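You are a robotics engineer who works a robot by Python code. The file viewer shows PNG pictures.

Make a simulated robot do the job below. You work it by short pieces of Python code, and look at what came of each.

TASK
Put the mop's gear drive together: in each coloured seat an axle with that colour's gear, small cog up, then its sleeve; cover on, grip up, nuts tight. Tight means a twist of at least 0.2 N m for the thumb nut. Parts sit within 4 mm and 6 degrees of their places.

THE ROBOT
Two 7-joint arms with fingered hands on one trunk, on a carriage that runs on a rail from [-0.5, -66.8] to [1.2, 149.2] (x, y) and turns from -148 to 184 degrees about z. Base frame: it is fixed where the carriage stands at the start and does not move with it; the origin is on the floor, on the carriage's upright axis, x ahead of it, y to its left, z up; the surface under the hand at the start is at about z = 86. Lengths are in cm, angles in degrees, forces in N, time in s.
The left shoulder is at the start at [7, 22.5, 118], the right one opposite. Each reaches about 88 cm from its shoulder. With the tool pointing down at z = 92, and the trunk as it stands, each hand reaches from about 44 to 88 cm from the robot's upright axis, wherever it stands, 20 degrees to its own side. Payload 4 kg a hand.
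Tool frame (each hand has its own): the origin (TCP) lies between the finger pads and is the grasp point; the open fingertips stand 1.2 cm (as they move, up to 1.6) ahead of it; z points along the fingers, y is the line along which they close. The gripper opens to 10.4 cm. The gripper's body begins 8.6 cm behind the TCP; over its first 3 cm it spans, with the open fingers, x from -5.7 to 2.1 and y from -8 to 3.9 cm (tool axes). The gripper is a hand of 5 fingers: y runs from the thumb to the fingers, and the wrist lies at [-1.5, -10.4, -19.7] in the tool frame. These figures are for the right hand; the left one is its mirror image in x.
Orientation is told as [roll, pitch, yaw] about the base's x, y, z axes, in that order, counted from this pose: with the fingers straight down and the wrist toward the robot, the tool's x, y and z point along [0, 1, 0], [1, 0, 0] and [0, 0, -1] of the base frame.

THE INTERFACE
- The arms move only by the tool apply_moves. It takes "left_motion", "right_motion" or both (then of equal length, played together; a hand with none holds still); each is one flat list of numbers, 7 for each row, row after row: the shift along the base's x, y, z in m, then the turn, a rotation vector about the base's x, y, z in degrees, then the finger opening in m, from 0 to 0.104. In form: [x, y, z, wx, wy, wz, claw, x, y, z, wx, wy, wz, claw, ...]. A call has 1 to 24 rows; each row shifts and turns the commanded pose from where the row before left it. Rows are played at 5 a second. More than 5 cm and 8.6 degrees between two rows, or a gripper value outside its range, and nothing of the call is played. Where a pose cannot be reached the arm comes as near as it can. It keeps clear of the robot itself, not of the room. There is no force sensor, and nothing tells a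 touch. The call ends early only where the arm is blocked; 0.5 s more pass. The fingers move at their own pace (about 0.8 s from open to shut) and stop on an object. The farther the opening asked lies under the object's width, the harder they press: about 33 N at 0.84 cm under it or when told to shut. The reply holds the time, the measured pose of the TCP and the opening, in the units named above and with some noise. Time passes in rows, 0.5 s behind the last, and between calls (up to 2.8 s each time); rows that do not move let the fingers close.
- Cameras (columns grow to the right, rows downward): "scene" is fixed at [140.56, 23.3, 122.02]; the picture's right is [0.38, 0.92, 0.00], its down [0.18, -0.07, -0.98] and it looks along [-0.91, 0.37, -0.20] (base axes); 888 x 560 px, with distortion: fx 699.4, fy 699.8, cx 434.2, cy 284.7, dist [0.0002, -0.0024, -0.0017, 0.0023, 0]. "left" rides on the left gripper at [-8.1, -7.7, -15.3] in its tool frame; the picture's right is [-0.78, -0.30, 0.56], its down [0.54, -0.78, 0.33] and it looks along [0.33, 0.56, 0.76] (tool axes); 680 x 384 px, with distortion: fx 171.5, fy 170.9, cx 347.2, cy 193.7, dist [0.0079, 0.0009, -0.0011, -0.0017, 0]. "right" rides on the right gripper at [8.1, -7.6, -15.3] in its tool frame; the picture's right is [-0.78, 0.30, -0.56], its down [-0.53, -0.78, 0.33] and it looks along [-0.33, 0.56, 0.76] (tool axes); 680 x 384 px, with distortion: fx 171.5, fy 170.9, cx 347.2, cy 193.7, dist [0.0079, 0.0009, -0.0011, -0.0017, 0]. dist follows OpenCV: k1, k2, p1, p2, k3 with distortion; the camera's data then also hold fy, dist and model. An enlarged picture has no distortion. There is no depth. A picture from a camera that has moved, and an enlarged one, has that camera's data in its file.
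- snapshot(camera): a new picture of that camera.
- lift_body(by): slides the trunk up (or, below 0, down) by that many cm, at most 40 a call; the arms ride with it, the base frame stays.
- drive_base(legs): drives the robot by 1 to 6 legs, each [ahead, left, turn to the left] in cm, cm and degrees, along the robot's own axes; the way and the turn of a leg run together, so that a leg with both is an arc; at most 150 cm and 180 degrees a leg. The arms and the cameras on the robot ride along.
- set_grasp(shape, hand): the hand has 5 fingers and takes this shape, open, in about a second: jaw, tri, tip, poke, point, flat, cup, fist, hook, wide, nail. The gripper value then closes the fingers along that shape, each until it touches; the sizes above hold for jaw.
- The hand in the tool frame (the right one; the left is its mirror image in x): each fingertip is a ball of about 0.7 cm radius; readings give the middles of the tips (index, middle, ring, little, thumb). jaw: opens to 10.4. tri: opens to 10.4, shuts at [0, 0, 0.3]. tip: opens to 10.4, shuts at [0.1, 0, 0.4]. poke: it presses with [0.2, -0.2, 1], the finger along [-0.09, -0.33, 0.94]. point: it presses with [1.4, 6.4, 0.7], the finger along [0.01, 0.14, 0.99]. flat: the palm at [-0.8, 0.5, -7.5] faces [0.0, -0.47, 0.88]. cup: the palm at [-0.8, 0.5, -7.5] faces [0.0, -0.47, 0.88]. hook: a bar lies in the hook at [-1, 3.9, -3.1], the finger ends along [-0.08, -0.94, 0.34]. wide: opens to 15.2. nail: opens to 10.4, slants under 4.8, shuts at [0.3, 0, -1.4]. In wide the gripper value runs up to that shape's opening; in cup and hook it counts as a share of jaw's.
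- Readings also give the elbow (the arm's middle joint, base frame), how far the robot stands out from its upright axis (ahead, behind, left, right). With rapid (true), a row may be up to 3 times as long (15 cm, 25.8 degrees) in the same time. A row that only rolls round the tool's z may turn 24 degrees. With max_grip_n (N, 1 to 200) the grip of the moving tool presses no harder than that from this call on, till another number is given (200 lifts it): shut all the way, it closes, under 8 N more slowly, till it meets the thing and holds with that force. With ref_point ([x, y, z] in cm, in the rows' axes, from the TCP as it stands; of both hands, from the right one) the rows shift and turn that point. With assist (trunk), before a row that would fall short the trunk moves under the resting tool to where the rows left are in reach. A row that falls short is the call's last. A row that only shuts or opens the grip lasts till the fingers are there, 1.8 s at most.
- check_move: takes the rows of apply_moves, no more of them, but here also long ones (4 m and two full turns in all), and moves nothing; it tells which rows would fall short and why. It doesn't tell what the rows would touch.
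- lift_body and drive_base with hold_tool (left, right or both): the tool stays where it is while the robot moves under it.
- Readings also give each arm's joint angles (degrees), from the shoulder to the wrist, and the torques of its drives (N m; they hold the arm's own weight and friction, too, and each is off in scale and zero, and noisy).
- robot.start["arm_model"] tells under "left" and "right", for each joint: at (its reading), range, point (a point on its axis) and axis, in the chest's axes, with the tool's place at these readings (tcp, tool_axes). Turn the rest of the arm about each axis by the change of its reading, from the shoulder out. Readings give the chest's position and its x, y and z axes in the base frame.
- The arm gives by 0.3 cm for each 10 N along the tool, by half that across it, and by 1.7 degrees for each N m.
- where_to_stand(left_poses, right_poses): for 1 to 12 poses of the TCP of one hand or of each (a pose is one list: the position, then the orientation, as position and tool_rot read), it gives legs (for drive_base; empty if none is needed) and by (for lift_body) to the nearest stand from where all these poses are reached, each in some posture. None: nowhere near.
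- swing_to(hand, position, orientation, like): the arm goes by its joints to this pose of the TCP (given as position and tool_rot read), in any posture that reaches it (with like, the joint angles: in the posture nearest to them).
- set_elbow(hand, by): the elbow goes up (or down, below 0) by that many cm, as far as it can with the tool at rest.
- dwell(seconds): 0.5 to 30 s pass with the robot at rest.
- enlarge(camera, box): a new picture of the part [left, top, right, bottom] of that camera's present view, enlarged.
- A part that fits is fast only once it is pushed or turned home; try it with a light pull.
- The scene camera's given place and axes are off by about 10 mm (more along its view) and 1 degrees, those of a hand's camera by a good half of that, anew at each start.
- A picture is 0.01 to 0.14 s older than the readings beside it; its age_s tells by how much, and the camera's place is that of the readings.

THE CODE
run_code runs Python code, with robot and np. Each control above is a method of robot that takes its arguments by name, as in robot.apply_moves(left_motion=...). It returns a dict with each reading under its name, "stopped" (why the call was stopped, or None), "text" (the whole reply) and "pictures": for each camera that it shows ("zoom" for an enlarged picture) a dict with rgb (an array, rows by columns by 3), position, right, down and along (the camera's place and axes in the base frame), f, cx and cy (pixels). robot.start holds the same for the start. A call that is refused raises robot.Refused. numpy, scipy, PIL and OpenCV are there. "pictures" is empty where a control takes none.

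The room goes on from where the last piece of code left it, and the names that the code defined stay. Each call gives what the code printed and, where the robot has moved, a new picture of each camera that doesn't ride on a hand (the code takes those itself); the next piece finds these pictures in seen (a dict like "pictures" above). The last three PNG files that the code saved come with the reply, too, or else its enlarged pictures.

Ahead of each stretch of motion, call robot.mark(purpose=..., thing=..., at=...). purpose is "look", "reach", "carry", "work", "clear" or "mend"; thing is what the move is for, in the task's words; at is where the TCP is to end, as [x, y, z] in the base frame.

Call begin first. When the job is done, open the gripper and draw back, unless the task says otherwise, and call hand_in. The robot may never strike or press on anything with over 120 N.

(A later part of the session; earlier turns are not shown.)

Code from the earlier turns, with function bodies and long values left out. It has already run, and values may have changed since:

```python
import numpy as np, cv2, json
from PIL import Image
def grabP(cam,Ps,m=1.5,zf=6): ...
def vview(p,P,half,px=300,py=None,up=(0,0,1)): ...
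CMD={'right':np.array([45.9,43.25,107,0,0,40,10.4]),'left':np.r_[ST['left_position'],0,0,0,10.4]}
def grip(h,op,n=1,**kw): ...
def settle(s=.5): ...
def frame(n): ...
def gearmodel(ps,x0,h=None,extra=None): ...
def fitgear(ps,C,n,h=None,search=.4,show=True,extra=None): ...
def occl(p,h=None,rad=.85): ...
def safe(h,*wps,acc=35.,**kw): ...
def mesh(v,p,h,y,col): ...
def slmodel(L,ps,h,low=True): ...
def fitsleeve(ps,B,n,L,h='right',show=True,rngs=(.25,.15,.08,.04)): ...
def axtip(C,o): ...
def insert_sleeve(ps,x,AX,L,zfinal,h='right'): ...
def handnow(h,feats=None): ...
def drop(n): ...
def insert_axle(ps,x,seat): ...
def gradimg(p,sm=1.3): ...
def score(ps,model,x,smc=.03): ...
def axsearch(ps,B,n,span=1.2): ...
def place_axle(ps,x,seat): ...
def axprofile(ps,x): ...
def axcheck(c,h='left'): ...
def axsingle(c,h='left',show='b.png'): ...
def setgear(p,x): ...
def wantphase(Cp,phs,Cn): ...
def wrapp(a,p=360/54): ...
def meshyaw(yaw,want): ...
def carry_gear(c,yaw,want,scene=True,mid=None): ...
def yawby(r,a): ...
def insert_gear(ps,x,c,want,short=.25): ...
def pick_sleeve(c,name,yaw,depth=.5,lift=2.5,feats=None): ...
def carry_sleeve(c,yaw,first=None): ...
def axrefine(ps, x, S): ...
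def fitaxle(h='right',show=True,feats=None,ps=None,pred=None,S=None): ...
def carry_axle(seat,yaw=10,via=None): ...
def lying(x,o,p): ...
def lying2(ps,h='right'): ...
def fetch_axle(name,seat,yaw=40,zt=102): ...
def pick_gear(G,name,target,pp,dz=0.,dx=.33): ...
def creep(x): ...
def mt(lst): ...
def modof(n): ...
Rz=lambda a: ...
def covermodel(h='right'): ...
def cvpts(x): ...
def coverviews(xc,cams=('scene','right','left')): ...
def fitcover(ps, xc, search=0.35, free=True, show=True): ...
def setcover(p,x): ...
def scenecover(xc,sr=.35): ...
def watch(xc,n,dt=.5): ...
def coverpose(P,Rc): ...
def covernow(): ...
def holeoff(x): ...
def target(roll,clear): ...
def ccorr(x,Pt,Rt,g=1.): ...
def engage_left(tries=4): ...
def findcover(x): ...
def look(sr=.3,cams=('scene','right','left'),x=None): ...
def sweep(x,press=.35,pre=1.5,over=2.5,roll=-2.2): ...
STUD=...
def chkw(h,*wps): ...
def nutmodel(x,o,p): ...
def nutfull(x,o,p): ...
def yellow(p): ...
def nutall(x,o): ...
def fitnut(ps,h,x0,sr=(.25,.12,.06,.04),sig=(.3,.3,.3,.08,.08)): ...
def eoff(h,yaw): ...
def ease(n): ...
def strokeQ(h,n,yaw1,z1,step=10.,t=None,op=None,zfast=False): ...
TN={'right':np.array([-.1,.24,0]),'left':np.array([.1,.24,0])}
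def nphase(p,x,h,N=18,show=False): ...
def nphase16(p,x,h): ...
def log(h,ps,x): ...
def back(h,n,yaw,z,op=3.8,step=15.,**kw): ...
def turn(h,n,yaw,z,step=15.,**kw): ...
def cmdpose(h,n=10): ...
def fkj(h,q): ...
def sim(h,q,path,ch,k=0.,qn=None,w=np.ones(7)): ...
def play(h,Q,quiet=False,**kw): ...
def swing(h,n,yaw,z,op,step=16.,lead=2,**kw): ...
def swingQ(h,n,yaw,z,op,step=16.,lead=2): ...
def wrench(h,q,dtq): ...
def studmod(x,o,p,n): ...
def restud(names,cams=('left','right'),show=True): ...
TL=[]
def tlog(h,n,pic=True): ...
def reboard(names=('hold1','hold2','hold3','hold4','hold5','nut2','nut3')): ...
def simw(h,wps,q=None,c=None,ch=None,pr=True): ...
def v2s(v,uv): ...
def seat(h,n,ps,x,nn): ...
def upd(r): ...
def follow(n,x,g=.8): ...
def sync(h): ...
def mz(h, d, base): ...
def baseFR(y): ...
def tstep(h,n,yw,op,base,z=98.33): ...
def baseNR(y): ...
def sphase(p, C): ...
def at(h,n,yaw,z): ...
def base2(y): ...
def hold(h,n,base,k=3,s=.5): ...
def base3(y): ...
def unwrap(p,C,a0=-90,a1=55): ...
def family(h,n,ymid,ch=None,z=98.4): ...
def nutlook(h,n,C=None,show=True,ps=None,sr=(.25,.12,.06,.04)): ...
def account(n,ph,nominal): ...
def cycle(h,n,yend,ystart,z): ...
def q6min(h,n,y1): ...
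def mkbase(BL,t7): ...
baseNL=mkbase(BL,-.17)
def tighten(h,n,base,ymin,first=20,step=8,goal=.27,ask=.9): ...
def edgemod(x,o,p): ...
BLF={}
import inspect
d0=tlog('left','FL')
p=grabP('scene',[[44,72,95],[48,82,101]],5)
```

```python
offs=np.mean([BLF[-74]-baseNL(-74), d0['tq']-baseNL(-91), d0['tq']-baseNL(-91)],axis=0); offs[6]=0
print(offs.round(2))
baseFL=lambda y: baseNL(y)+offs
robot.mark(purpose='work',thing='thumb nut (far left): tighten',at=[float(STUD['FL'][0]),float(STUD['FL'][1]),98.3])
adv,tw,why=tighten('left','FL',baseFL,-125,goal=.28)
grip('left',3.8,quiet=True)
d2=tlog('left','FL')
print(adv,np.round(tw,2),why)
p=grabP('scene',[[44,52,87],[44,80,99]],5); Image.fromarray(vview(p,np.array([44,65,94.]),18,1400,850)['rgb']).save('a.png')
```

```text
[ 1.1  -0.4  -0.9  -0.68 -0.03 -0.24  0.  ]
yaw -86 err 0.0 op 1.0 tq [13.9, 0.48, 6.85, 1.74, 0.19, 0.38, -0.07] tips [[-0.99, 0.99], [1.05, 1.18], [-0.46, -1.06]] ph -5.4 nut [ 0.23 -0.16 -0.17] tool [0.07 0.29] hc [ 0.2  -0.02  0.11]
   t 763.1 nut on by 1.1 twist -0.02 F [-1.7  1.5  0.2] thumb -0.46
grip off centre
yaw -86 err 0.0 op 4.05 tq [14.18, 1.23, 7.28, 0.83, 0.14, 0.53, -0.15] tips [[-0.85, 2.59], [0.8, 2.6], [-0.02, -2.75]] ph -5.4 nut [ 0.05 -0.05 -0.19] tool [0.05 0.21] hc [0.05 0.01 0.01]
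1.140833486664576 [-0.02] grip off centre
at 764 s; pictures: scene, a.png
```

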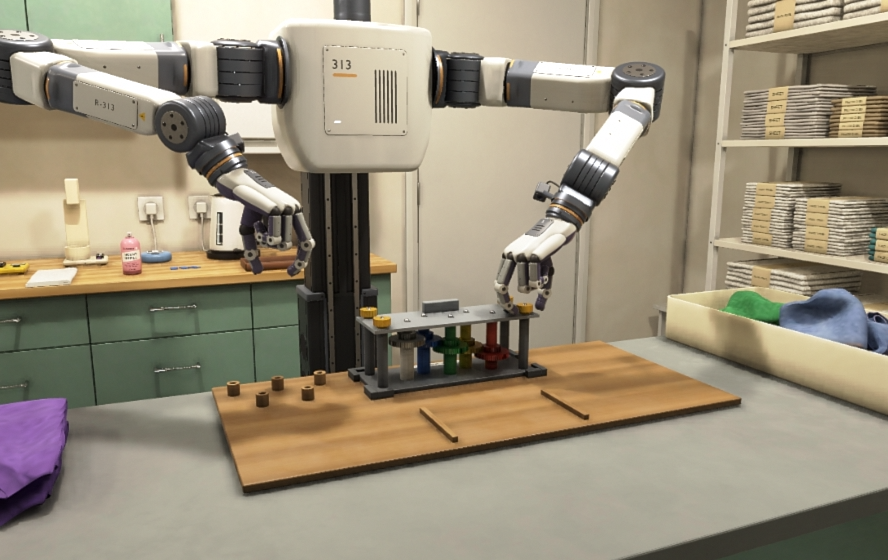

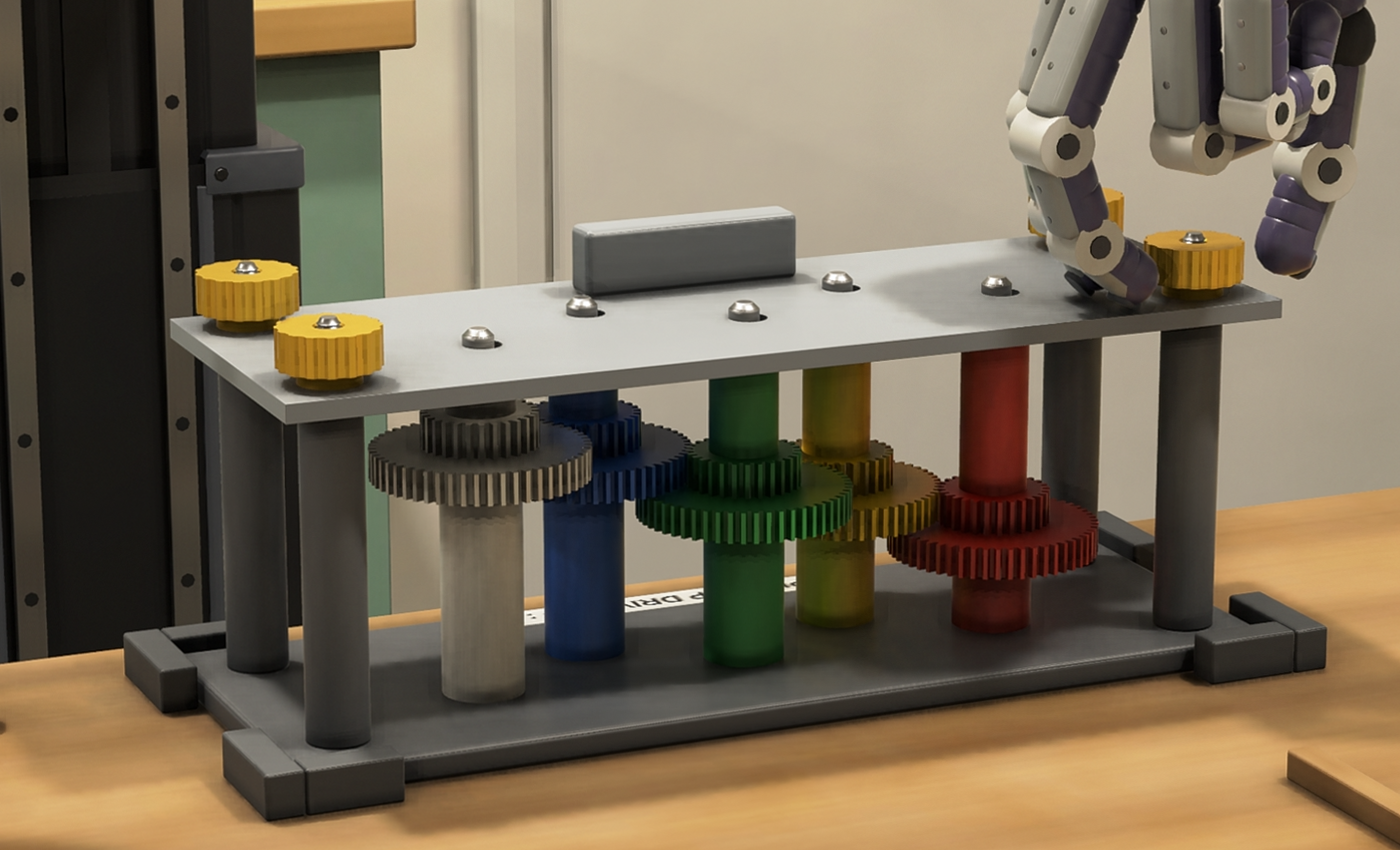

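```python
for i,d in enumerate(TL[-45:]):
    if 'it' in d:
        print(len(TL)-45+i,'t %.1f'%d['t'],'xy',d['cmd'][:3].round(2),'yaw %.0f'%d['cmd'][5],'ask',round(d['cmd'][6],2),'op',d['op'],'tq',d['tq'][4:].tolist(),'tips',d['tips'].round(2).tolist(),'ph %.1f'%d['ph'],'it',d['it'][:3].round(2))
Image.fromarray(np.zeros((8,8,3),np.uint8)).save('a.png')
```

```text
aw 82 ask 0.9 op 1.65 tq [0.88, 1.06, 0.16] tips [[0.75, 1.54, 0.28], [-0.65, 1.71, 0.31], [-0.49, -1.53, 0.17]] ph 3.1 it [-0.1   0.21 -0.16]
33 t 575.0 xy [47.09 53.82 98.29] yaw 82 ask 0.9 op 1.61 tq [0.99, 0.95, 0.23] tips [[0.75, 1.54, 0.28], [-0.65, 1.71, 0.31], [-0.49, -1.53, 0.17]] ph 3.0 it [-0.03  0.22 -0.15]
34 t 575.5 xy [47.09 53.82 98.29] yaw 82 ask 0.9 op 1.57 tq [1.63, 0.67, 0.44] tips [[1.0, 1.71, 0.42], [-0.98, 1.17, 0.26], [0.07, -1.45, 0.23]] ph 2.6 it [ 0.33  0.34 -0.02]
35 t 576.0 xy [47.09 53.82 98.29] yaw 82 ask 0.9 op 1.57 tq [1.55, 0.77, 0.44] tips [[1.0, 1.71, 0.42], [-0.98, 1.17, 0.26], [0.07, -1.45, 0.23]] ph 2.8 it [ 0.43  0.3  -0.1 ]
36 t 576.6 xy [47.09 53.82 98.29] yaw 82 ask 0.9 op 1.6 tq [1.58, 0.7, 0.37] tips [[0.88, 1.71, 0.44], [-0.98, 1.17, 0.26], [0.07, -1.45, 0.23]] ph 3.4 it [ 0.39  0.32 -0.07]
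37 t 577.1 xy [47.09 53.82 98.29] yaw 82 ask 0.9 op 1.6 tq [1.59, 0.81, 0.43] tips [[0.88, 1.71, 0.44], [-0.98, 1.17, 0.26], [0.07, -1.45, 0.23]] ph 3.2 it [ 0.39  0.32 -0.07]
38 t 577.6 xy [47.09 53.82 98.29] yaw 82 ask 0.9 op 1.6 tq [1.55, 0.76, 0.45] tips [[0.88, 1.71, 0.44], [-0.98, 1.17, 0.26], [0.07, -1.45, 0.23]] ph 3.2 it [ 0.39  0.32 -0.07]
39 t 581.0 xy [40.75 53.91 98.32] yaw 104 ask 3.8 op 3.97 tq [0.63, 0.41, 0.03] tips [[0.95, 2.63, 0.41], [-0.83, 2.65, 0.3], [-0.01, -2.76, 0.33]] ph -0.4 it [-0.    0.15 -0.13]
40 t 582.9 xy [40.67 53.9  98.32] yaw 85 ask 0.9 op 1.59 tq [0.35, 1.28, 0.07] tips [[0.89, 1.39, 0.31], [-0.95, 1.63, 0.29], [-0.62, -1.53, 0.17]] ph -0.8 it [-0.25  0.22 -0.17]
41 t 583.4 xy [40.64 53.88 98.28] yaw 85 ask 0.9 op 1.47 tq [0.5, 1.07, 0.12] tips [[0.89, 1.39, 0.31], [-0.95, 1.51, 0.41], [-0.42, -1.62, 0.21]] ph -0.8 it [-0.19  0.19 -0.14]
42 t 584.0 xy [40.64 53.88 98.28] yaw 85 ask 0.9 op 1.56 tq [0.61, 1.22, 0.16] tips [[0.87, 1.44, 0.33], [-0.86, 1.63, 0.26], [-0.43, -1.59, 0.14]] ph -1.7 it [-0.16  0.17 -0.14]
43 t 584.5 xy [40.64 53.88 98.28] yaw 85 ask 0.9 op 1.56 tq [0.69, 1.27, 0.16] tips [[0.91, 1.37, 0.37], [-0.95, 1.66, 0.31], [-0.35, -1.59, 0.17]] ph -4.0 it [-0.14  0.2  -0.14]
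44 t 585.0 xy [40.64 53.88 98.28] yaw 85 ask 0.9 op 1.56 tq [0.61, 1.35, 0.18] tips [[0.91, 1.37, 0.37], [-0.95, 1.66, 0.31], [-0.35, -1.59, 0.17]] ph -4.4 it [-0.13  0.2  -0.14]
45 t 585.8 xy [40.65 53.91 98.28] yaw 78 ask 0.9 op 1.56 tq [0.22, 1.03, 0.26] tips [[0.91, 1.37, 0.37], [-0.95, 1.66, 0.31], [-0.24, -1.69, 0.2]] ph -9.9 it [-0.13  0.19 -0.15]
46 t 586.5 xy [40.66 53.95 98.29] yaw 78 ask 0.9 op 1.55 tq [0.37, 0.95, 0.23] tips [[0.91, 1.37, 0.37], [-0.95, 1.66, 0.31], [-0.09, -1.45, 0.19]] ph -9.8 it [-0.12  0.21 -0.15]
47 t 587.2 xy [40.66 53.95 98.29] yaw 78 ask 0.9 op 1.61 tq [-0.17, 0.59, 0.03] tips [[0.85, 1.19, 0.29], [-0.95, 1.66, 0.31], [0.67, -1.36, 0.25]] ph 9.0 it [-0.33 -0.36 -0.19]
48 t 655.0 xy [40.85 77.54 98.28] yaw -60 ask 0.0 op 1.5 tq [-0.4, 0.73, -0.2] tips [[-0.89, 1.28, 0.35], [0.95, 1.2, 0.37], [-0.11, -1.71, 0.29]] ph -3.0 it [ 0.11  0.   -0.06]
49 t 656.0 xy [40.92 77.57 98.29] yaw -80 ask 0.0 op 1.49 tq [-0.13, 0.68, -0.22] tips [[-0.89, 1.28, 0.35], [0.95, 1.28, 0.43], [-0.11, -1.71, 0.29]] ph -0.6 it [ 0.12  0.   -0.04]
50 t 657.0 xy [40.93 77.52 98.27] yaw -98 ask 0.0 op 1.44 tq [0.34, 0.54, -0.2] tips [[-0.89, 1.28, 0.35], [0.95, 1.28, 0.43], [-0.09, -1.74, 0.28]] ph 3.3 it [ 0.11 -0.12 -0.15]
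51 t 658.0 xy [40.9  77.55 98.28] yaw -114 ask 0.0 op 1.44 tq [0.33, 0.54, -0.25] tips [[-0.89, 1.28, 0.35], [0.95, 1.28, 0.43], [-0.09, -1.74, 0.28]] ph 10.7 it [ 0.1  -0.12 -0.18]
52 t 659.2 xy [40.9  77.58 98.27] yaw -130 ask 0.0 op 1.4 tq [0.39, -0.22, -0.21] tips [[-0.89, 1.28, 0.35], [0.89, 1.3, 0.35], [-0.09, -1.68, 0.26]] ph -4.2 it [ 0.07 -0.05 -0.12]
53 t 660.2 xy [40.94 77.55 98.29] yaw -146 ask 0.0 op 1.39 tq [0.0, -0.46, -0.21] tips [[-0.89, 1.28, 0.35], [0.89, 1.3, 0.35], [-0.21, -1.73, 0.34]] ph 9.5 it [-0.01 -0.17 -0.17]
54 t 663.2 xy [40.94 77.63 98.31] yaw -66 ask 3.8 op 3.91 tq [-0.24, 0.67, -0.13] tips [[-0.91, 2.57, 0.41], [0.9, 2.68, 0.34], [-0.05, -2.73, 0.31]] ph 9.8 it [ 0.1   0.04 -0.05]
55 t 664.9 xy [40.97 77.63 98.31] yaw -86 ask 0.9 op 1.57 tq [0.26, 0.79, -0.17] tips [[-0.81, 1.6, 0.4], [1.05, 1.32, 0.35], [-0.6, -1.44, 0.15]] ph 6.6 it [-0.2   0.11 -0.18]
56 t 665.4 xy [40.97 77.63 98.31] yaw -86 ask 0.9 op 1.62 tq [0.23, 0.91, -0.21] tips [[-0.81, 1.6, 0.4], [1.05, 1.32, 0.35], [-0.56, -1.48, 0.17]] ph 6.0 it [-0.11  0.16 -0.09]
57 t 665.9 xy [40.97 77.63 98.31] yaw -86 ask 0.9 op 1.65 tq [0.21, 1.06, -0.25] tips [[-0.81, 1.6, 0.4], [1.04, 1.38, 0.25], [-0.29, -1.48, 0.24]] ph 3.2 it [-0.05  0.16 -0.15]
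58 t 666.7 xy [40.98 77.6  98.33] yaw -94 ask 0.9 op 1.61 tq [0.33, 0.85, -0.38] tips [[-0.81, 1.6, 0.4], [1.04, 1.38, 0.25], [-0.19, -1.55, 0.21]] ph -4.8 it [ 0.03  0.19 -0.03]
59 t 667.2 xy [40.98 77.6  98.33] yaw -94 ask 0.9 op 1.65 tq [0.3, 0.93, -0.32] tips [[-0.81, 1.6, 0.4], [1.04, 1.38, 0.25], [-0.19, -1.55, 0.21]] ph -6.5 it [0.14 0.3  0.14]
60 t 668.6 xy [41.   77.61 98.31] yaw -94 ask 3.8 op 3.92 tq [0.13, 0.54, -0.17] tips [[-0.87, 2.59, 0.39], [0.84, 2.57, 0.38], [-0.02, -2.7, 0.34]] ph -7.4 it [0.01 0.14 0.03]
61 t 669.6 xy [40.97 77.63 98.28] yaw -70 ask 3.8 op 3.86 tq [-0.19, 0.72, -0.09] tips [[-0.87, 2.59, 0.39], [0.84, 2.57, 0.38], [-0.02, -2.7, 0.34]] ph -7.4 it [-0.02  0.06 -0.15]
62 t 671.4 xy [40.94 77.6  98.27] yaw -90 ask 0.9 op 1.48 tq [0.62, 0.79, -0.16] tips [[-1.0, 1.56, 0.41], [1.06, 1.23, 0.32], [-0.4, -1.51, 0.32]] ph -6.8 it [-0.07  0.25 -0.13]
63 t 672.3 xy [40.97 77.68 98.32] yaw -98 ask 0.9 op 1.54 tq [0.38, 0.32, -0.21] tips [[-0.87, 1.73, 0.45], [1.02, 1.38, 0.25], [-0.49, -1.49, 0.37]] ph -7.8 it [-0.15  0.24 -0.13]
64 t 672.8 xy [40.97 77.68 98.32] yaw -98 ask 0.9 op 1.53 tq [0.36, 0.08, -0.26] tips [[-0.87, 1.73, 0.45], [1.02, 1.38, 0.25], [-0.43, -1.55, 0.33]] ph -8.6 it [-0.21  0.21 -0.21]
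65 t 673.3 xy [40.97 77.68 98.32] yaw -98 ask 0.9 op 1.54 tq [0.37, 0.1, -0.3] tips [[-0.87, 1.73, 0.45], [1.02, 1.38, 0.25], [-0.45, -1.5, 0.24]] ph -9.1 it [-0.2   0.21 -0.23]
66 t 673.9 xy [40.97 77.68 98.32] yaw -98 ask 0.9 op 1.54 tq [0.41, 0.2, -0.3] tips [[-0.99, 1.72, 0.38], [0.92, 1.57, 0.46], [0.02, -1.47, 0.25]] ph -11.1 it [-0.18 -0.32 -0.11]
67 t 675.5 xy [41.04 77.7  98.27] yaw -98 ask 3.8 op 3.85 tq [0.2, 0.42, -0.13] tips [[-0.97, 2.68, 0.39], [0.88, 2.62, 0.35], [-0.17, -2.73, 0.27]] ph -10.9 it [-0.11  0.02 -0.18]
68 t 719.2 xy [47.23 77.56 98.29] yaw 36 ask 3.8 op 3.89 tq [-0.75, -0.34, -0.2] tips [[-0.9, 2.62, 0.43], [0.77, 2.68, 0.4], [-0.01, -2.72, 0.24]] ph 1.8 it [-0.09  0.04 -0.28]
69 t 753.5 xy [47.17 77.61 98.33] yaw -34 ask 3.8 op 3.82 tq [-0.68, 0.56, -0.12] tips [[-0.86, 2.62, 0.47], [0.88, 2.61, 0.38], [0.1, -2.7, 0.27]] ph -6.4 it [-0.01  0.17 -0.01]
70 t 755.8 xy [47.31 77.7  98.27] yaw -56 ask 0.0 op 1.56 tq [-0.55, 0.58, -0.26] tips [[-0.97, 1.5, 0.42], [0.9, 1.5, 0.38], [-0.07, -1.53, 0.24]] ph -4.4 it [-0.01  0.04 -0.07]
71 t 757.4 xy [47.32 77.66 98.27] yaw -74 ask 0.0 op 1.63 tq [-0.33, 0.5, -0.31] tips [[-0.97, 1.5, 0.42], [0.9, 1.5, 0.38], [-0.21, -1.64, 0.26]] ph 3.5 it [-0.02  0.04 -0.05]
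72 t 758.5 xy [47.3  77.63 98.33] yaw -91 ask 0.0 op 1.61 tq [0.24, 0.0, -0.16] tips [[-1.0, 1.49, 0.53], [0.9, 1.41, 0.5], [0.01, -1.71, 0.32]] ph -5.7 it [-0.06  0.06 -0.1 ]
73 t 760.1 xy [47.3  77.63 98.33] yaw -91 ask 3.8 op 3.82 tq [0.2, 0.48, -0.14] tips [[-1.0, 2.69, 0.39], [0.93, 2.66, 0.43], [0.06, -2.72, 0.28]] ph -4.3 it [-0.01  0.06 -0.14]
74 t 761.2 xy [47.21 77.62 98.21] yaw -66 ask 3.8 op 3.82 tq [-0.12, 0.72, -0.19] tips [[-1.0, 2.69, 0.39], [0.92, 2.56, 0.39], [0.06, -2.72, 0.28]] ph -4.3 it [ 0.03  0.13 -0.16]
75 t 763.1 xy [47.17 77.72 98.22] yaw -86 ask 0.9 op 1.0 tq [0.19, 0.38, -0.07] tips [[-0.99, 0.99, 0.34], [1.05, 1.18, 0.35], [-0.46, -1.06, 0.16]] ph -5.4 it [ 0.07  0.29 -0.1 ]
76 t 764.4 xy [47.17 77.72 98.22] yaw -86 ask 3.8 op 4.05 tq [0.14, 0.53, -0.15] tips [[-0.85, 2.59, 0.42], [0.8, 2.6, 0.26], [-0.02, -2.75, 0.25]] ph -5.4 it [ 0.05  0.21 -0.18]
at 764 s; pictures: a.png
```

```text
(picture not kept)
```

```python
def tighten(h,n,base,ymin,first=20,step=8,goal=.27,ask=.9):
    z=CMD[h][2]; yw=CMD[h][5]-first; ph=TL[-1]['ph']; adv=0; tw=[]; why='range'; low=0
    swing(h,n,yw,z,ask,step=10,lead=0,quiet=True,max_grip_n=200); sync(h); since=0
    for it in range(16):
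        d=tlog(h,n); w,ft=mz(h,d,base(yw)); da=(ph-d['ph']+4)%22.5-4; adv+=da; ph=d['ph']; tw.append(-w[5]); th=d['tips'][2,0]
        print('   t %.1f nut on by %.1f twist %.2f F %s thumb %.2f'%(d['t'],adv,tw[-1],ft.round(1),th))
        if len(tw)>1 and np.mean(tw[-2:])>=goal: why='goal'; break
        if len(tw)>3 and np.mean(tw[-4:])>=.245: why='goal4'; break
        low=low+1 if d['op']<1.1 else 0
        if abs(d['it'][0])>.55 or d['op']<.7 or low>2 or th>.3: why='grip off centre'; break
        if low or th<-.42 and since<4 or tw[-1]>=.24 and since<3: settle(.5); since+=1
        elif yw-step<ymin: break
        else: yw-=step; swing(h,n,yw,z,ask,step=10,lead=0,quiet=True); sync(h); since=0
    print(why); return adv,tw,why
STUD['FL'][:2]=TL[-1]['x'][:2]; CMD['left'][2]=98.28
robot.mark(purpose='work',thing='thumb nut (far left): tighten',at=[float(STUD['FL'][0]),float(STUD['FL'][1]),98.3])
adv,tw,why=tighten('left','FL',baseFL,-123,first=12,goal=.28)
grip('left',3.8,quiet=True)
d2=tlog('left','FL')
print(adv,np.round(tw,2),why)
p=grabP('scene',[[44,52,87],[44,80,99]],5); Image.fromarray(vview(p,np.array([44,65,94.]),18,1400,850)['rgb']).save('a.png')
```

```text
yaw -98 err -0.1 op 1.4 tq [15.89, 0.22, 8.02, 1.33, 0.3, 0.86, -0.21] tips [[-0.89, 1.28], [1.01, 1.3], [-0.33, -1.27]] ph -5.4 nut [ 0.07 -0.01 -0.2 ] tool [0.07 0.1 ] hc [ 0.03  0.05 -0.18]
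   t 766.2 nut on by -0.0 twist 0.04 F [ 1.   2.3 -0.6] thumb -0.33
yaw -106 err 0.4 op 1.42 tq [15.67, 0.27, 7.94, 1.62, 0.66, 0.21, -0.18] tips [[-0.89, 1.28], [0.98, 1.31], [0.0, -1.52]] ph -10.3 nut [ 0.06 -0.11 -0.21] tool [0.02 0.17] hc [ 0.1   0.   -0.08]
   t 767.1 nut on by 4.9 twist 0.09 F [-0.7  1.7 -1.9] thumb 0.00
yaw -114 err 0.3 op 1.45 tq [15.03, 0.46, 7.56, 1.85, 0.87, -0.49, -0.2] tips [[-0.96, 1.43], [0.97, 1.2], [-0.07, -1.23]] ph 9.5 nut [-0.24  0.13 -0.26] tool [0.04 0.22] hc [-0.24  0.21 -0.13]
   t 768.0 nut on by 7.7 twist 0.18 F [-2.2  1.6 -2.3] thumb -0.07
yaw -122 err 0.5 op 1.38 tq [16.03, 0.84, 7.5, 1.62, 0.82, -0.66, -0.25] tips [[-0.89, 1.48], [0.95, 1.07], [-0.2, -1.23]] ph 6.4 nut [-0.09  0.03 -0.22] tool [-0.07  0.16] hc [ 0.02  0.02 -0.14]
   t 769.0 nut on by 10.7 twist 0.21 F [-1.6  1.  -2.7] thumb -0.20
range
yaw -122 err 0.2 op 3.98 tq [15.8, 1.25, 7.28, 0.78, 0.45, 0.1, -0.18] tips [[-0.96, 2.61], [0.84, 2.73], [0.05, -2.72]] ph 7.7 nut [-0.01  0.01 -0.19] tool [-0.02  0.1 ] hc [ 0.03 -0.02 -0.12]
10.738505416869106 [0.04 0.09 0.18 0.21] range
at 771 s; pictures: scene, a.png
```

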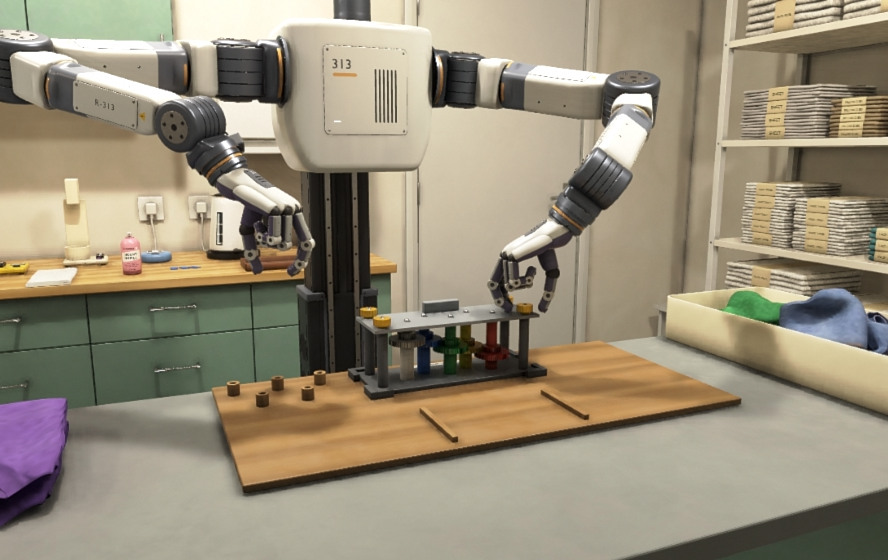

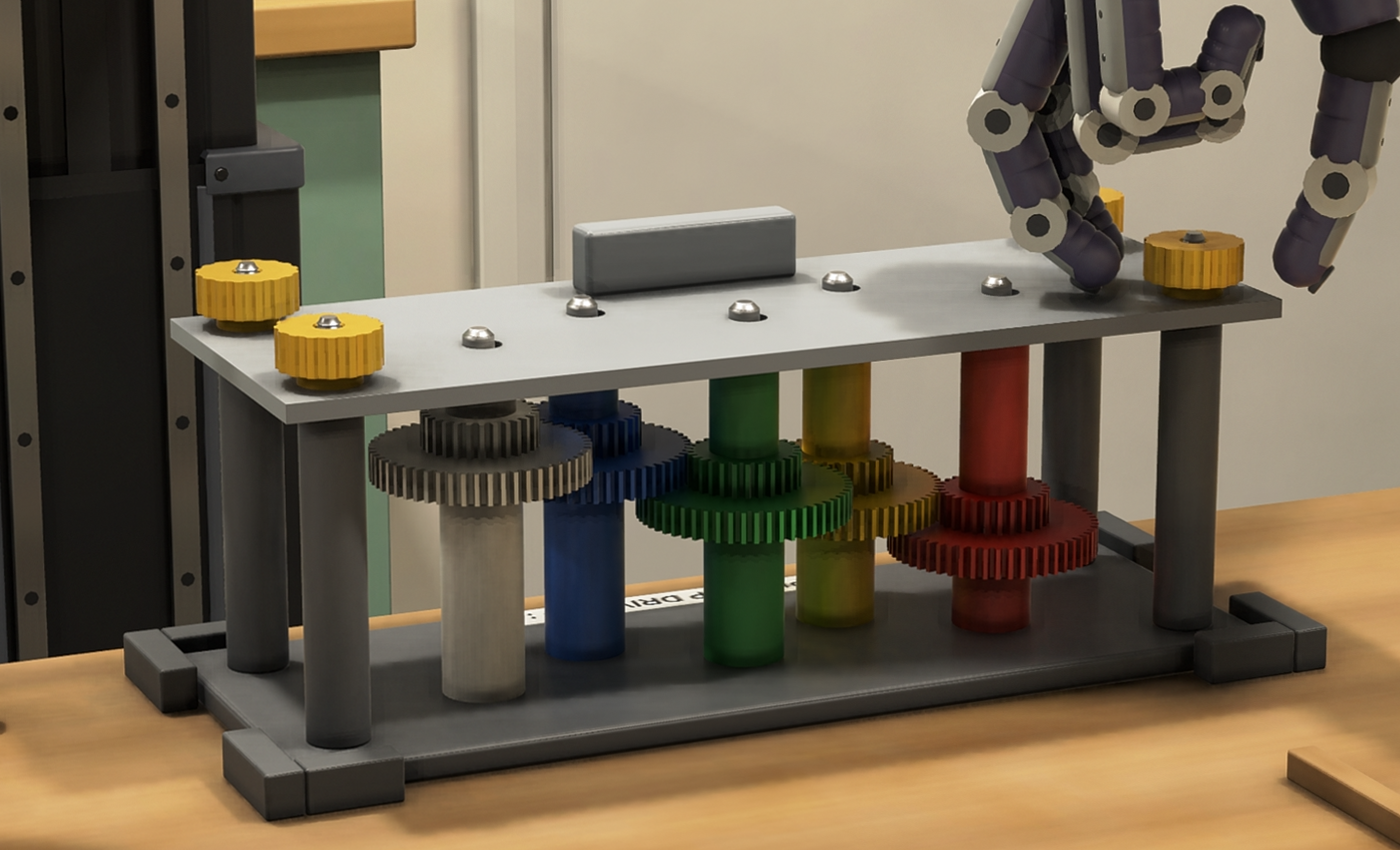

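```python
robot.mark(purpose='work',thing='thumb nut (far left): tighten',at=[float(STUD['FL'][0]),float(STUD['FL'][1]),98.3])
swing('left','FL',-66,98.28,3.8,lead=0,step=14); sync('left'); d3=tlog('left','FL')
op_=[d for d in TL[73:] if d['cmd'][6]>3]
Y=np.array([d['cmd'][5] for d in op_]); A=np.array([d['tq'] for d in op_]); print(Y,A)
co_=[np.polyfit(Y,A[:,j],2 if j in (4,5) else 1) for j in range(7)]
baseFL=lambda y: np.r_[[np.polyval(c,y) for c in co_[:6]],A[:,6].mean()]
for d in TL[75:]:
    w,ft=mz('left',d,baseFL(d['cmd'][5])); print(round(d['cmd'][5]),d['op'],round(-w[5],2),ft.round(1))
if abs(d3['it'][0])<.2 and abs(d3['it'][1])<.25:
    adv,tw,why=tighten('left','FL',baseFL,-123,first=18,goal=.29)
    grip('left',3.8,quiet=True)
    d4=tlog('left','FL')
    print(adv,np.round(tw,2),why)
p=grabP('scene',[[44,52,87],[44,80,99]],5); Image.fromarray(vview(p,np.array([44,65,94.]),18,1400,850)['rgb']).save('a.png')
```

```text
left t 772.1 5 rows p [47.11, 77.63, 98.31] err [-0.14  0.04  0.03] rot [0.2, 0.0, -65.7] open 3.98 q [87, 52, -120, 110, 80, -23, -7] cz 136.5
yaw -66 err 0.3 op 3.98 tq [13.4, 1.2, 7.16, 1.06, -0.18, 0.88, -0.15] tips [[-0.96, 2.61], [0.84, 2.73], [0.05, -2.72]] ph 7.5 nut [-0.02 -0.06 -0.2 ] tool [0.08 0.09] hc [-0.05 -0.06 -0.01]
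[ -91.  -66.  -86. -122.  -66.] [[14.72  1.3   7.27  0.97  0.2   0.48 -0.14]
 [13.25  0.85  7.17  1.03 -0.12  0.72 -0.19]
 [14.18  1.23  7.28  0.83  0.14  0.53 -0.15]
 [15.8   1.25  7.28  0.78  0.45  0.1  -0.18]
 [13.4   1.2   7.16  1.06 -0.18  0.88 -0.15]]
-86 1.0 -0.04 [-1.3  0.9  0.4]
-86 4.05 -0.02 [ 0.1 -0.1 -0. ]
-98 1.4 0.03 [ 1.4  1.9 -0.4]
-106 1.42 0.09 [-0.4  1.4 -1.8]
-114 1.45 0.2 [-2.3  1.2 -2.4]
-122 1.38 0.26 [-2.3  0.7 -2.9]
-122 3.98 0.02 [0.1 0.1 0.2]
-66 3.98 -0.02 [0.  0.2 0.1]
yaw -84 err 0.1 op 1.45 tq [13.25, 0.91, 6.74, 1.94, 0.39, 0.1, -0.2] tips [[-0.92, 1.43], [0.83, 1.4], [-0.46, -1.56]] ph 6.6 nut [-0.03  0.02 -0.25] tool [-0.03  0.14] hc [0.01 0.07 0.06]
   t 774.1 nut on by 0.9 twist 0.15 F [-2.3 -0.2 -0.5] thumb -0.46
yaw -84 err 0.2 op 1.46 tq [13.33, 0.91, 6.21, 2.4, 0.22, 0.14, -0.2] tips [[-0.92, 1.43], [0.83, 1.4], [-0.39, -1.55]] ph 6.4 nut [-0.04  0.02 -0.25] tool [0.02 0.17] hc [-0.05  0.1   0.13]
   t 774.6 nut on by 1.1 twist 0.16 F [-2.6  0.1  0.4] thumb -0.39
yaw -92 err 0.2 op 1.53 tq [13.79, 1.28, 6.69, 1.9, 0.35, -0.12, -0.31] tips [[-1.07, 1.54], [0.83, 1.4], [-0.39, -1.55]] ph 2.1 nut [ 0.31 -0.21 -0.17] tool [0.02 0.2 ] hc [ 0.27 -0.09  0.19]
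   t 775.4 nut on by 5.5 twist 0.28 F [-2.3 -0.6 -0.8] thumb -0.39
yaw -92 err 0.4 op 1.54 tq [14.86, 1.9, 7.16, 2.3, 0.24, 0.08, -0.29] tips [[-0.83, 1.47], [0.83, 1.4], [-0.39, -1.55]] ph 1.7 nut [ 0.16 -0.12 -0.22] tool [0.   0.16] hc [ 0.13 -0.03  0.08]
   t 775.9 nut on by 5.9 twist 0.25 F [-2.  -1.  -2.5] thumb -0.39
yaw -92 err 0.4 op 1.53 tq [14.44, 1.18, 6.95, 1.11, 0.01, 0.29, -0.3] tips [[-0.83, 1.47], [0.83, 1.4], [-0.27, -1.59]] ph -0.1 nut [ 0.18 -0.13 -0.21] tool [-0.    0.13] hc [ 0.16 -0.07  0.01]
   t 776.4 nut on by 7.6 twist 0.18 F [-0.2 -0.4  0.3] thumb -0.27
yaw -100 err 0.5 op 1.53 tq [13.78, 1.36, 6.51, 1.29, 0.13, -0.27, -0.29] tips [[-0.83, 1.47], [0.83, 1.4], [-0.27, -1.59]] ph -4.8 nut [ 0.05 -0.03 -0.2 ] tool [-0.01  0.1 ] hc [0.09 0.   0.01]
   t 777.2 nut on by 12.4 twist 0.23 F [-1.8 -0.9  0.4] thumb -0.27
yaw -108 err 0.3 op 1.25 tq [16.06, 6.45, 5.87, -2.04, -0.99, -0.64, -0.2] tips [[-0.83, 1.13], [0.83, 1.02], [1.24, 0.47]] ph -10.5 nut [-0.36  0.24 -0.29] tool [-0.2  -0.55] hc [-0.39 -0.45 -0.23]
   t 778.1 nut on by 18.0 twist -0.01 F [ -2.1 -10.2  -1.4] thumb 1.24
grip off centre
yaw -108 err 0.0 op 3.97 tq [15.56, 1.96, 7.48, 0.82, 0.39, 0.25, -0.16] tips [[-0.94, 2.68], [0.94, 2.6], [-0.04, -2.68]] ph -10.2 nut [ 0.05 -0.02 -0.16] tool [0.03 0.12] hc [0.01 0.01 0.01]
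18.032056140957753 [ 0.15  0.16  0.28  0.25  0.18  0.23 -0.01] grip off centre
at 780 s; pictures: scene, a.png
```

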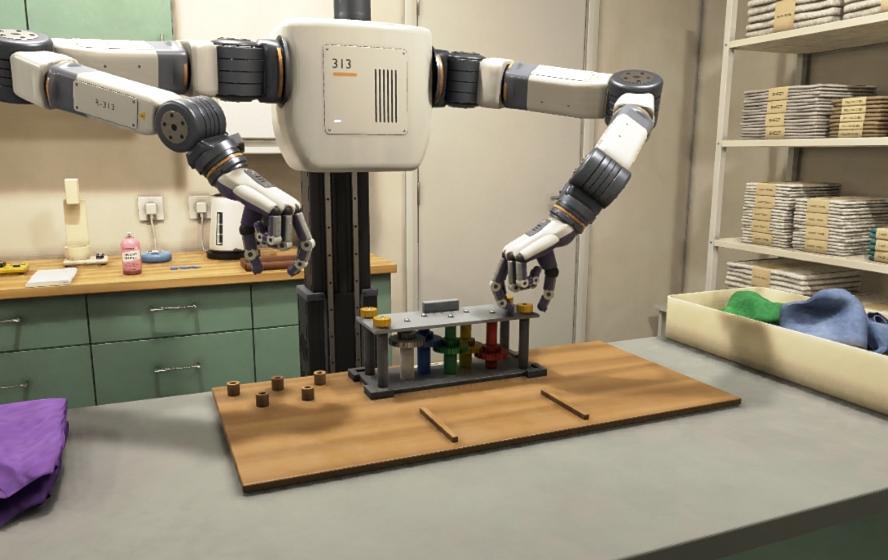

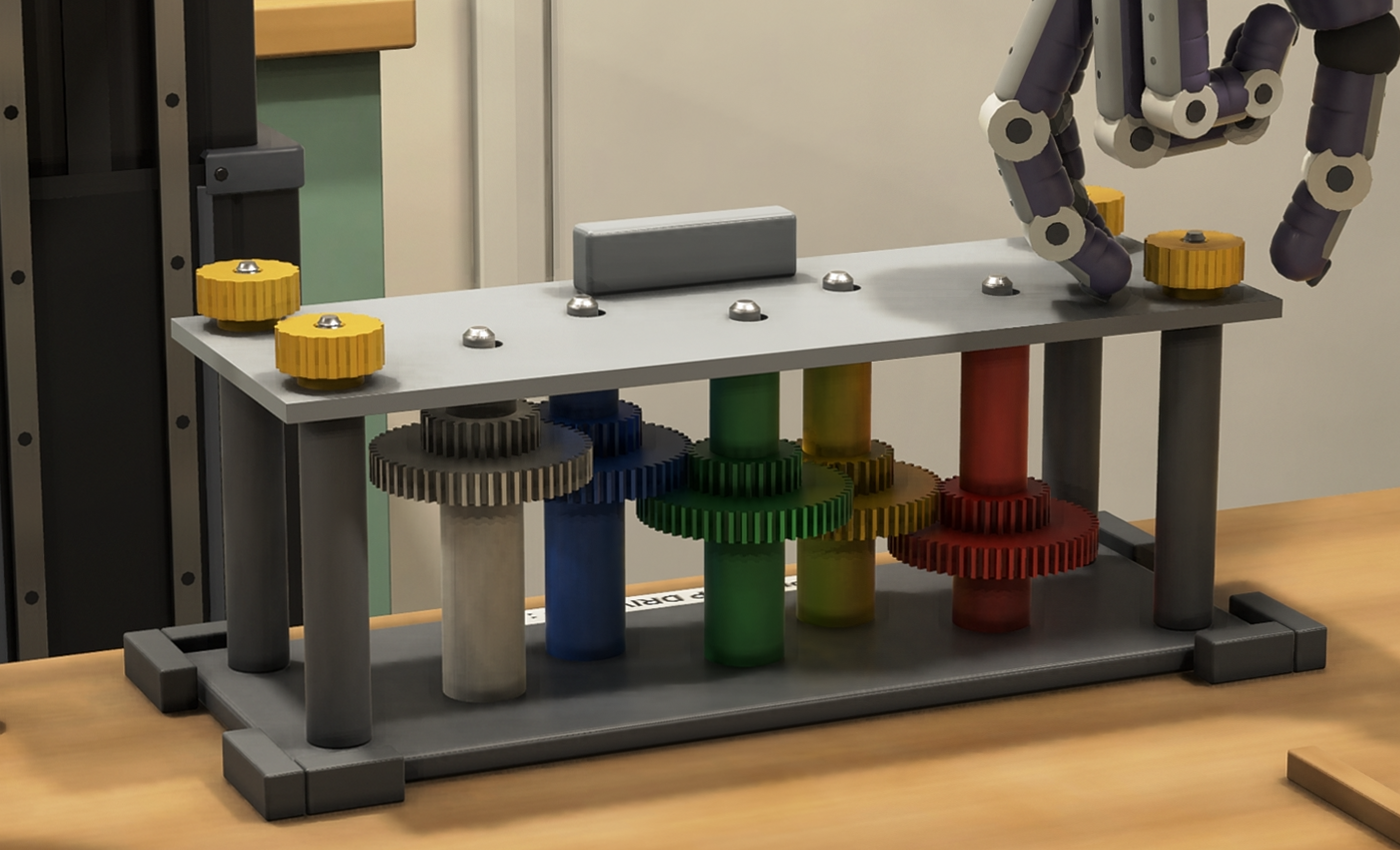

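```python
def which(d):
    return min(STUD,key=lambda n:np.linalg.norm(STUD[n][:2]-d['cmd'][:2]))
for i,d in enumerate(TL):
    n=which(d); h='left' if n[1]=='L' else 'right'
    print(i,n,'t%.0f'%d['t'],'y%.0f'%d['cmd'][5],'ask%.1f'%d['cmd'][6],'op%.2f'%d['op'],d['tq'].round(2).tolist(),'ph %.1f'%d.get('ph',np.nan),'th %.2f'%d['tips'][2,0])
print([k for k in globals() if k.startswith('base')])
Image.fromarray(np.zeros((8,8,3),np.uint8)).save('a.png')
```

```text
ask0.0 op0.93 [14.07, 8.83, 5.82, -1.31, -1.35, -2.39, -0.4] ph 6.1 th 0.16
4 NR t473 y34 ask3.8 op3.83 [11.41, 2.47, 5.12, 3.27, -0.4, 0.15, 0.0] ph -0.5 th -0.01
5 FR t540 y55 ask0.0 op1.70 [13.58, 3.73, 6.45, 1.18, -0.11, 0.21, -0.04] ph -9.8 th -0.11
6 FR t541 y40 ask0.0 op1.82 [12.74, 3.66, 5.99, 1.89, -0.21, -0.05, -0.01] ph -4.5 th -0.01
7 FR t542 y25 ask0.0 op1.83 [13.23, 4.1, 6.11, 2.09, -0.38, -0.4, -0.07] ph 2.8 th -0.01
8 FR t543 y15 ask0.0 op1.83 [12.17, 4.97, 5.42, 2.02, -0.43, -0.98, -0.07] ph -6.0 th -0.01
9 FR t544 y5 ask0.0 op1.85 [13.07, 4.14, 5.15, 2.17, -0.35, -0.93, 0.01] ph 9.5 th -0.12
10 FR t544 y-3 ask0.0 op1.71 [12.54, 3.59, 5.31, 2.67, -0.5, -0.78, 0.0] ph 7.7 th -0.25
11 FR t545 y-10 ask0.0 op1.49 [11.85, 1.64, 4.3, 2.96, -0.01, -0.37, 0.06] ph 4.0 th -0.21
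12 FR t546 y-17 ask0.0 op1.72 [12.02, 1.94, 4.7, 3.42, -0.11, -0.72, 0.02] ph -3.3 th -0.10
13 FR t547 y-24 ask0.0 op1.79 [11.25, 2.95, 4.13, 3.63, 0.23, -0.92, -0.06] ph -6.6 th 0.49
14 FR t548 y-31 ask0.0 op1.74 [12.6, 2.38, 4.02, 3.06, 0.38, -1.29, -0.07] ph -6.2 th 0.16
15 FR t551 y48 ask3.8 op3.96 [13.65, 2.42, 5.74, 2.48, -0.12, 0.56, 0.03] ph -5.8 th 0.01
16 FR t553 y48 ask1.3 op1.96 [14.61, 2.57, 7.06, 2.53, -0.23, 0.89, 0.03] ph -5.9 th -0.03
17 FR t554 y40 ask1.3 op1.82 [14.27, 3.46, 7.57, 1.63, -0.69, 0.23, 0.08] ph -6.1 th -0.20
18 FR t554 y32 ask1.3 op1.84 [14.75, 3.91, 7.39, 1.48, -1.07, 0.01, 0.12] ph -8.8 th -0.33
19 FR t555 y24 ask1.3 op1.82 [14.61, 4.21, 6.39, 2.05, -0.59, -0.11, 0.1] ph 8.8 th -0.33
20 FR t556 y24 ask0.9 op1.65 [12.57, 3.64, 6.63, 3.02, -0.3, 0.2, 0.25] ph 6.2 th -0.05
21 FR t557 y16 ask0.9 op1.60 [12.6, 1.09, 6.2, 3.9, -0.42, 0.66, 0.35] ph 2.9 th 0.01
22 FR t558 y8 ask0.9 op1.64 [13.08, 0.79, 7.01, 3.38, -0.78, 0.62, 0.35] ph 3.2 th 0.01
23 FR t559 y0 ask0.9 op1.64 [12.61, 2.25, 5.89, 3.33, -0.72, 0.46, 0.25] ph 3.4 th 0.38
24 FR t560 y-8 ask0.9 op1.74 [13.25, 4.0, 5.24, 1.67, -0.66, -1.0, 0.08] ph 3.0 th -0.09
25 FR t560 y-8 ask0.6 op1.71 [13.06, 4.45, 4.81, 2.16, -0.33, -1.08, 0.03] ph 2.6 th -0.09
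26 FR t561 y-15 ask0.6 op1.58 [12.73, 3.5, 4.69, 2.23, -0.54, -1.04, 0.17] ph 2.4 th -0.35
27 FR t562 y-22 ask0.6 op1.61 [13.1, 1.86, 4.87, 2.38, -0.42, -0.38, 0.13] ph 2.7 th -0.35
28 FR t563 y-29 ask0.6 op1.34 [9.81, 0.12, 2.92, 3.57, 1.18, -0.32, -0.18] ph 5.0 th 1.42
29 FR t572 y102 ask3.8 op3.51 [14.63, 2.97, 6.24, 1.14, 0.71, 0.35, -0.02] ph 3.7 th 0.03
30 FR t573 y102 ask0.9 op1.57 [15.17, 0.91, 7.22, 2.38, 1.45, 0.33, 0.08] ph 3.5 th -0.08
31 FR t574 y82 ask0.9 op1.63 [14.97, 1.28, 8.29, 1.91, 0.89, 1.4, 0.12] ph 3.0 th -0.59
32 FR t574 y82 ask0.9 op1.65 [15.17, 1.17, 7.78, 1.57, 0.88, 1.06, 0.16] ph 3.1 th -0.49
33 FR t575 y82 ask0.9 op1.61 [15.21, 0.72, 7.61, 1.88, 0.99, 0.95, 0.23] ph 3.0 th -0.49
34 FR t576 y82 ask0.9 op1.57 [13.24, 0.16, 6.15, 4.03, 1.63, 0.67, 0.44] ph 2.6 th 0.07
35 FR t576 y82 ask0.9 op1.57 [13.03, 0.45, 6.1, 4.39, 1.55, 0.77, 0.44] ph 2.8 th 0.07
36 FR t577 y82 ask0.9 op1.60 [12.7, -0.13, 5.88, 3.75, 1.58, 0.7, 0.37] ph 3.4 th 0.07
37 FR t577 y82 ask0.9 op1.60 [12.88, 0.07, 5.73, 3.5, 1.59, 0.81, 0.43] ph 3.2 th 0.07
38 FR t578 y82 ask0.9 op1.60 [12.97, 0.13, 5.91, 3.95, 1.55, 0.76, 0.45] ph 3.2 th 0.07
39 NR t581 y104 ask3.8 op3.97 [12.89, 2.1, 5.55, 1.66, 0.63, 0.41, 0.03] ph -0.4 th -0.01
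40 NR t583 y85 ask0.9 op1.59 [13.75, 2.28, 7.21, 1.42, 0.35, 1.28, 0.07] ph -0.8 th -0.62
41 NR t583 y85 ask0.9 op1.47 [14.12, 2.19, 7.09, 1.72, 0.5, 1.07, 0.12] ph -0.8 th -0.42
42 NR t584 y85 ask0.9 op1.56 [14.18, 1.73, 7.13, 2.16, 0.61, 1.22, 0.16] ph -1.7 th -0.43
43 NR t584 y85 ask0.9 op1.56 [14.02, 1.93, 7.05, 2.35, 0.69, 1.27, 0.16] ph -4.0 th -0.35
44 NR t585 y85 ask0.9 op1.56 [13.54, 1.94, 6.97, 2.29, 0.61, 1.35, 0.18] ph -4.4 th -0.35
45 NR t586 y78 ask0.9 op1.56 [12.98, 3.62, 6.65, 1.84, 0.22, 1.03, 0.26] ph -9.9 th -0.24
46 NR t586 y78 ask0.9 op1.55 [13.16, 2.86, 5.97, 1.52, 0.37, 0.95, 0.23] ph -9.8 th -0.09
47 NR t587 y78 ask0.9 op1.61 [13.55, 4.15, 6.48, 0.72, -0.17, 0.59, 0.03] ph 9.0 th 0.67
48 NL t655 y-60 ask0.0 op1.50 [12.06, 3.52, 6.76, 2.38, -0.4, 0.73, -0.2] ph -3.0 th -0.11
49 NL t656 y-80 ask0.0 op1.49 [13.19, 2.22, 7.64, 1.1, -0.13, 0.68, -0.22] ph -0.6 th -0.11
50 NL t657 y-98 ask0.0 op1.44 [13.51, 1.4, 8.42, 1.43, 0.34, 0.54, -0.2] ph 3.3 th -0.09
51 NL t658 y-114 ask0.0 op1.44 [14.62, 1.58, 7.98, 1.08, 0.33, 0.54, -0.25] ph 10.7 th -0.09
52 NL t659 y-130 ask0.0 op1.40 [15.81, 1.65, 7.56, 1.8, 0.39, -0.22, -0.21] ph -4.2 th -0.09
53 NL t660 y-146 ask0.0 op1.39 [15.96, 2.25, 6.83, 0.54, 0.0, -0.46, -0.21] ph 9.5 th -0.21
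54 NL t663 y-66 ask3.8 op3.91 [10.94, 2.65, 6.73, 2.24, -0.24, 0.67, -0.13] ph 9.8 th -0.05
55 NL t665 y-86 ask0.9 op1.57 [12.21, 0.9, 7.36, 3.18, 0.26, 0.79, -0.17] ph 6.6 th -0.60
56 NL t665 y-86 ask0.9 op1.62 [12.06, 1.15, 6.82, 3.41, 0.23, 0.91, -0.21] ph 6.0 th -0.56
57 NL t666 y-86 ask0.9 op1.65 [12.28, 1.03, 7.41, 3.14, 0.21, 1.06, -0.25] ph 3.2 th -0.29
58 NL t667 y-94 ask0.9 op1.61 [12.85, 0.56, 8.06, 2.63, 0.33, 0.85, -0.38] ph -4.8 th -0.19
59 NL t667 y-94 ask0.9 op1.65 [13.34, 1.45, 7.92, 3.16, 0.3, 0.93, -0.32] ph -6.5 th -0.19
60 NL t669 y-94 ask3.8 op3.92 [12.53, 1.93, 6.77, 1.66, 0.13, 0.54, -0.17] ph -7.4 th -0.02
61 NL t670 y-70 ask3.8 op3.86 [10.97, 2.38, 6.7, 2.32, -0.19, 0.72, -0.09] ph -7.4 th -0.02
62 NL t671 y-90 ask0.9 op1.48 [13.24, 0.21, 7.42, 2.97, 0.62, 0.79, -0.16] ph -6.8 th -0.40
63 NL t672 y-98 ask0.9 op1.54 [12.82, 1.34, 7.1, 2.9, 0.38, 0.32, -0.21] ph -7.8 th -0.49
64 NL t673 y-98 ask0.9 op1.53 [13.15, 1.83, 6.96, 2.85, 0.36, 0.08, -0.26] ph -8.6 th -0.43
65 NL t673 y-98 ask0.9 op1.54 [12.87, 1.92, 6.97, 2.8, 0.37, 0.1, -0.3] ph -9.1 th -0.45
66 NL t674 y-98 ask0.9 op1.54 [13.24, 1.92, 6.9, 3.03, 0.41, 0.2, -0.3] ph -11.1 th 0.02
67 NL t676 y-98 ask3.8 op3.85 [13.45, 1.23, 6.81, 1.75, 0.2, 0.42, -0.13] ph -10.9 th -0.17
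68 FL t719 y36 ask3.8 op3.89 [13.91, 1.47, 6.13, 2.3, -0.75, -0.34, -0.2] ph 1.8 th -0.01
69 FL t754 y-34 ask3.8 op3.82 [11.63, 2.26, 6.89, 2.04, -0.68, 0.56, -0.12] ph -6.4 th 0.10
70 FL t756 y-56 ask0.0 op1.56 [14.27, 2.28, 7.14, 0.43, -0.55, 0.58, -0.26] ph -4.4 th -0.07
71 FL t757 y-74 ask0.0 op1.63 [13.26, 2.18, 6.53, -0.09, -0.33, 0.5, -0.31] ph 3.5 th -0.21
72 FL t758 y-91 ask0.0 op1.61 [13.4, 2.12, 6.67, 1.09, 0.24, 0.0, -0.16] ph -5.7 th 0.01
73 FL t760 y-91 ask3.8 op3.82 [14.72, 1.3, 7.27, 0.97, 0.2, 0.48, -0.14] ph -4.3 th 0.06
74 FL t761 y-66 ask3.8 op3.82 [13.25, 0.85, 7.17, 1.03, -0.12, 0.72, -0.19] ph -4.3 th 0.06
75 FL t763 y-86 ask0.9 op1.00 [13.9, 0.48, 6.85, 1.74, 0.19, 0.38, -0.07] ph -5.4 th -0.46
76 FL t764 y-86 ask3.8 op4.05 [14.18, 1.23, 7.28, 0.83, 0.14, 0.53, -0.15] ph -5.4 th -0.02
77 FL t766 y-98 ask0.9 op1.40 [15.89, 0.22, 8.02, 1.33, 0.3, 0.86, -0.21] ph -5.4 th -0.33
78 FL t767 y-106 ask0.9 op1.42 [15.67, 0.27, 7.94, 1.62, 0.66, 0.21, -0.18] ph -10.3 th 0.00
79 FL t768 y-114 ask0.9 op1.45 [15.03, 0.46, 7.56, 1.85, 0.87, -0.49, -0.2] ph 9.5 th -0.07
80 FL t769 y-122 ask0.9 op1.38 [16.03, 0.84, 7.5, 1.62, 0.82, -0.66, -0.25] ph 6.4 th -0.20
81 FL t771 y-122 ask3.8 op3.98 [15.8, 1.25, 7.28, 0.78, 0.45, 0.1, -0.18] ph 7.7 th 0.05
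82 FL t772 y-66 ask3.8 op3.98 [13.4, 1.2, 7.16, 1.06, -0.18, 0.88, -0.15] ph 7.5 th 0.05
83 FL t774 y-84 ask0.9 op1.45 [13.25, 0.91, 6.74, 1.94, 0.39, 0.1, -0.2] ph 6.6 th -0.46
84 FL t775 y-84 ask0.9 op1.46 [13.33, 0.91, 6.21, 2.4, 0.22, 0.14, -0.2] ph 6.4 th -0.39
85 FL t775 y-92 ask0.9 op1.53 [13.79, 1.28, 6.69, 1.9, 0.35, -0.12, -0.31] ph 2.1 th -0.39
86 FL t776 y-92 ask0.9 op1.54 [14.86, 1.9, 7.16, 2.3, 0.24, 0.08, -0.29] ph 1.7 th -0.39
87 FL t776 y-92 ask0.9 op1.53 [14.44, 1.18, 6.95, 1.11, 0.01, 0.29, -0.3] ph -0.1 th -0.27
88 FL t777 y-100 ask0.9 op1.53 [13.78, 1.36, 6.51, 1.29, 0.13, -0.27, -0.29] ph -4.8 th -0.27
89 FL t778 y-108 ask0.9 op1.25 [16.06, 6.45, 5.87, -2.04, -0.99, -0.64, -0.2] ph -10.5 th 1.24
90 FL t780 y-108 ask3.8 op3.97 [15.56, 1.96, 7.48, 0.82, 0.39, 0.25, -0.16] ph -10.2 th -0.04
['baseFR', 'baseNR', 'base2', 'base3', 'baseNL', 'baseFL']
at 780 s; pictures: a.png
```

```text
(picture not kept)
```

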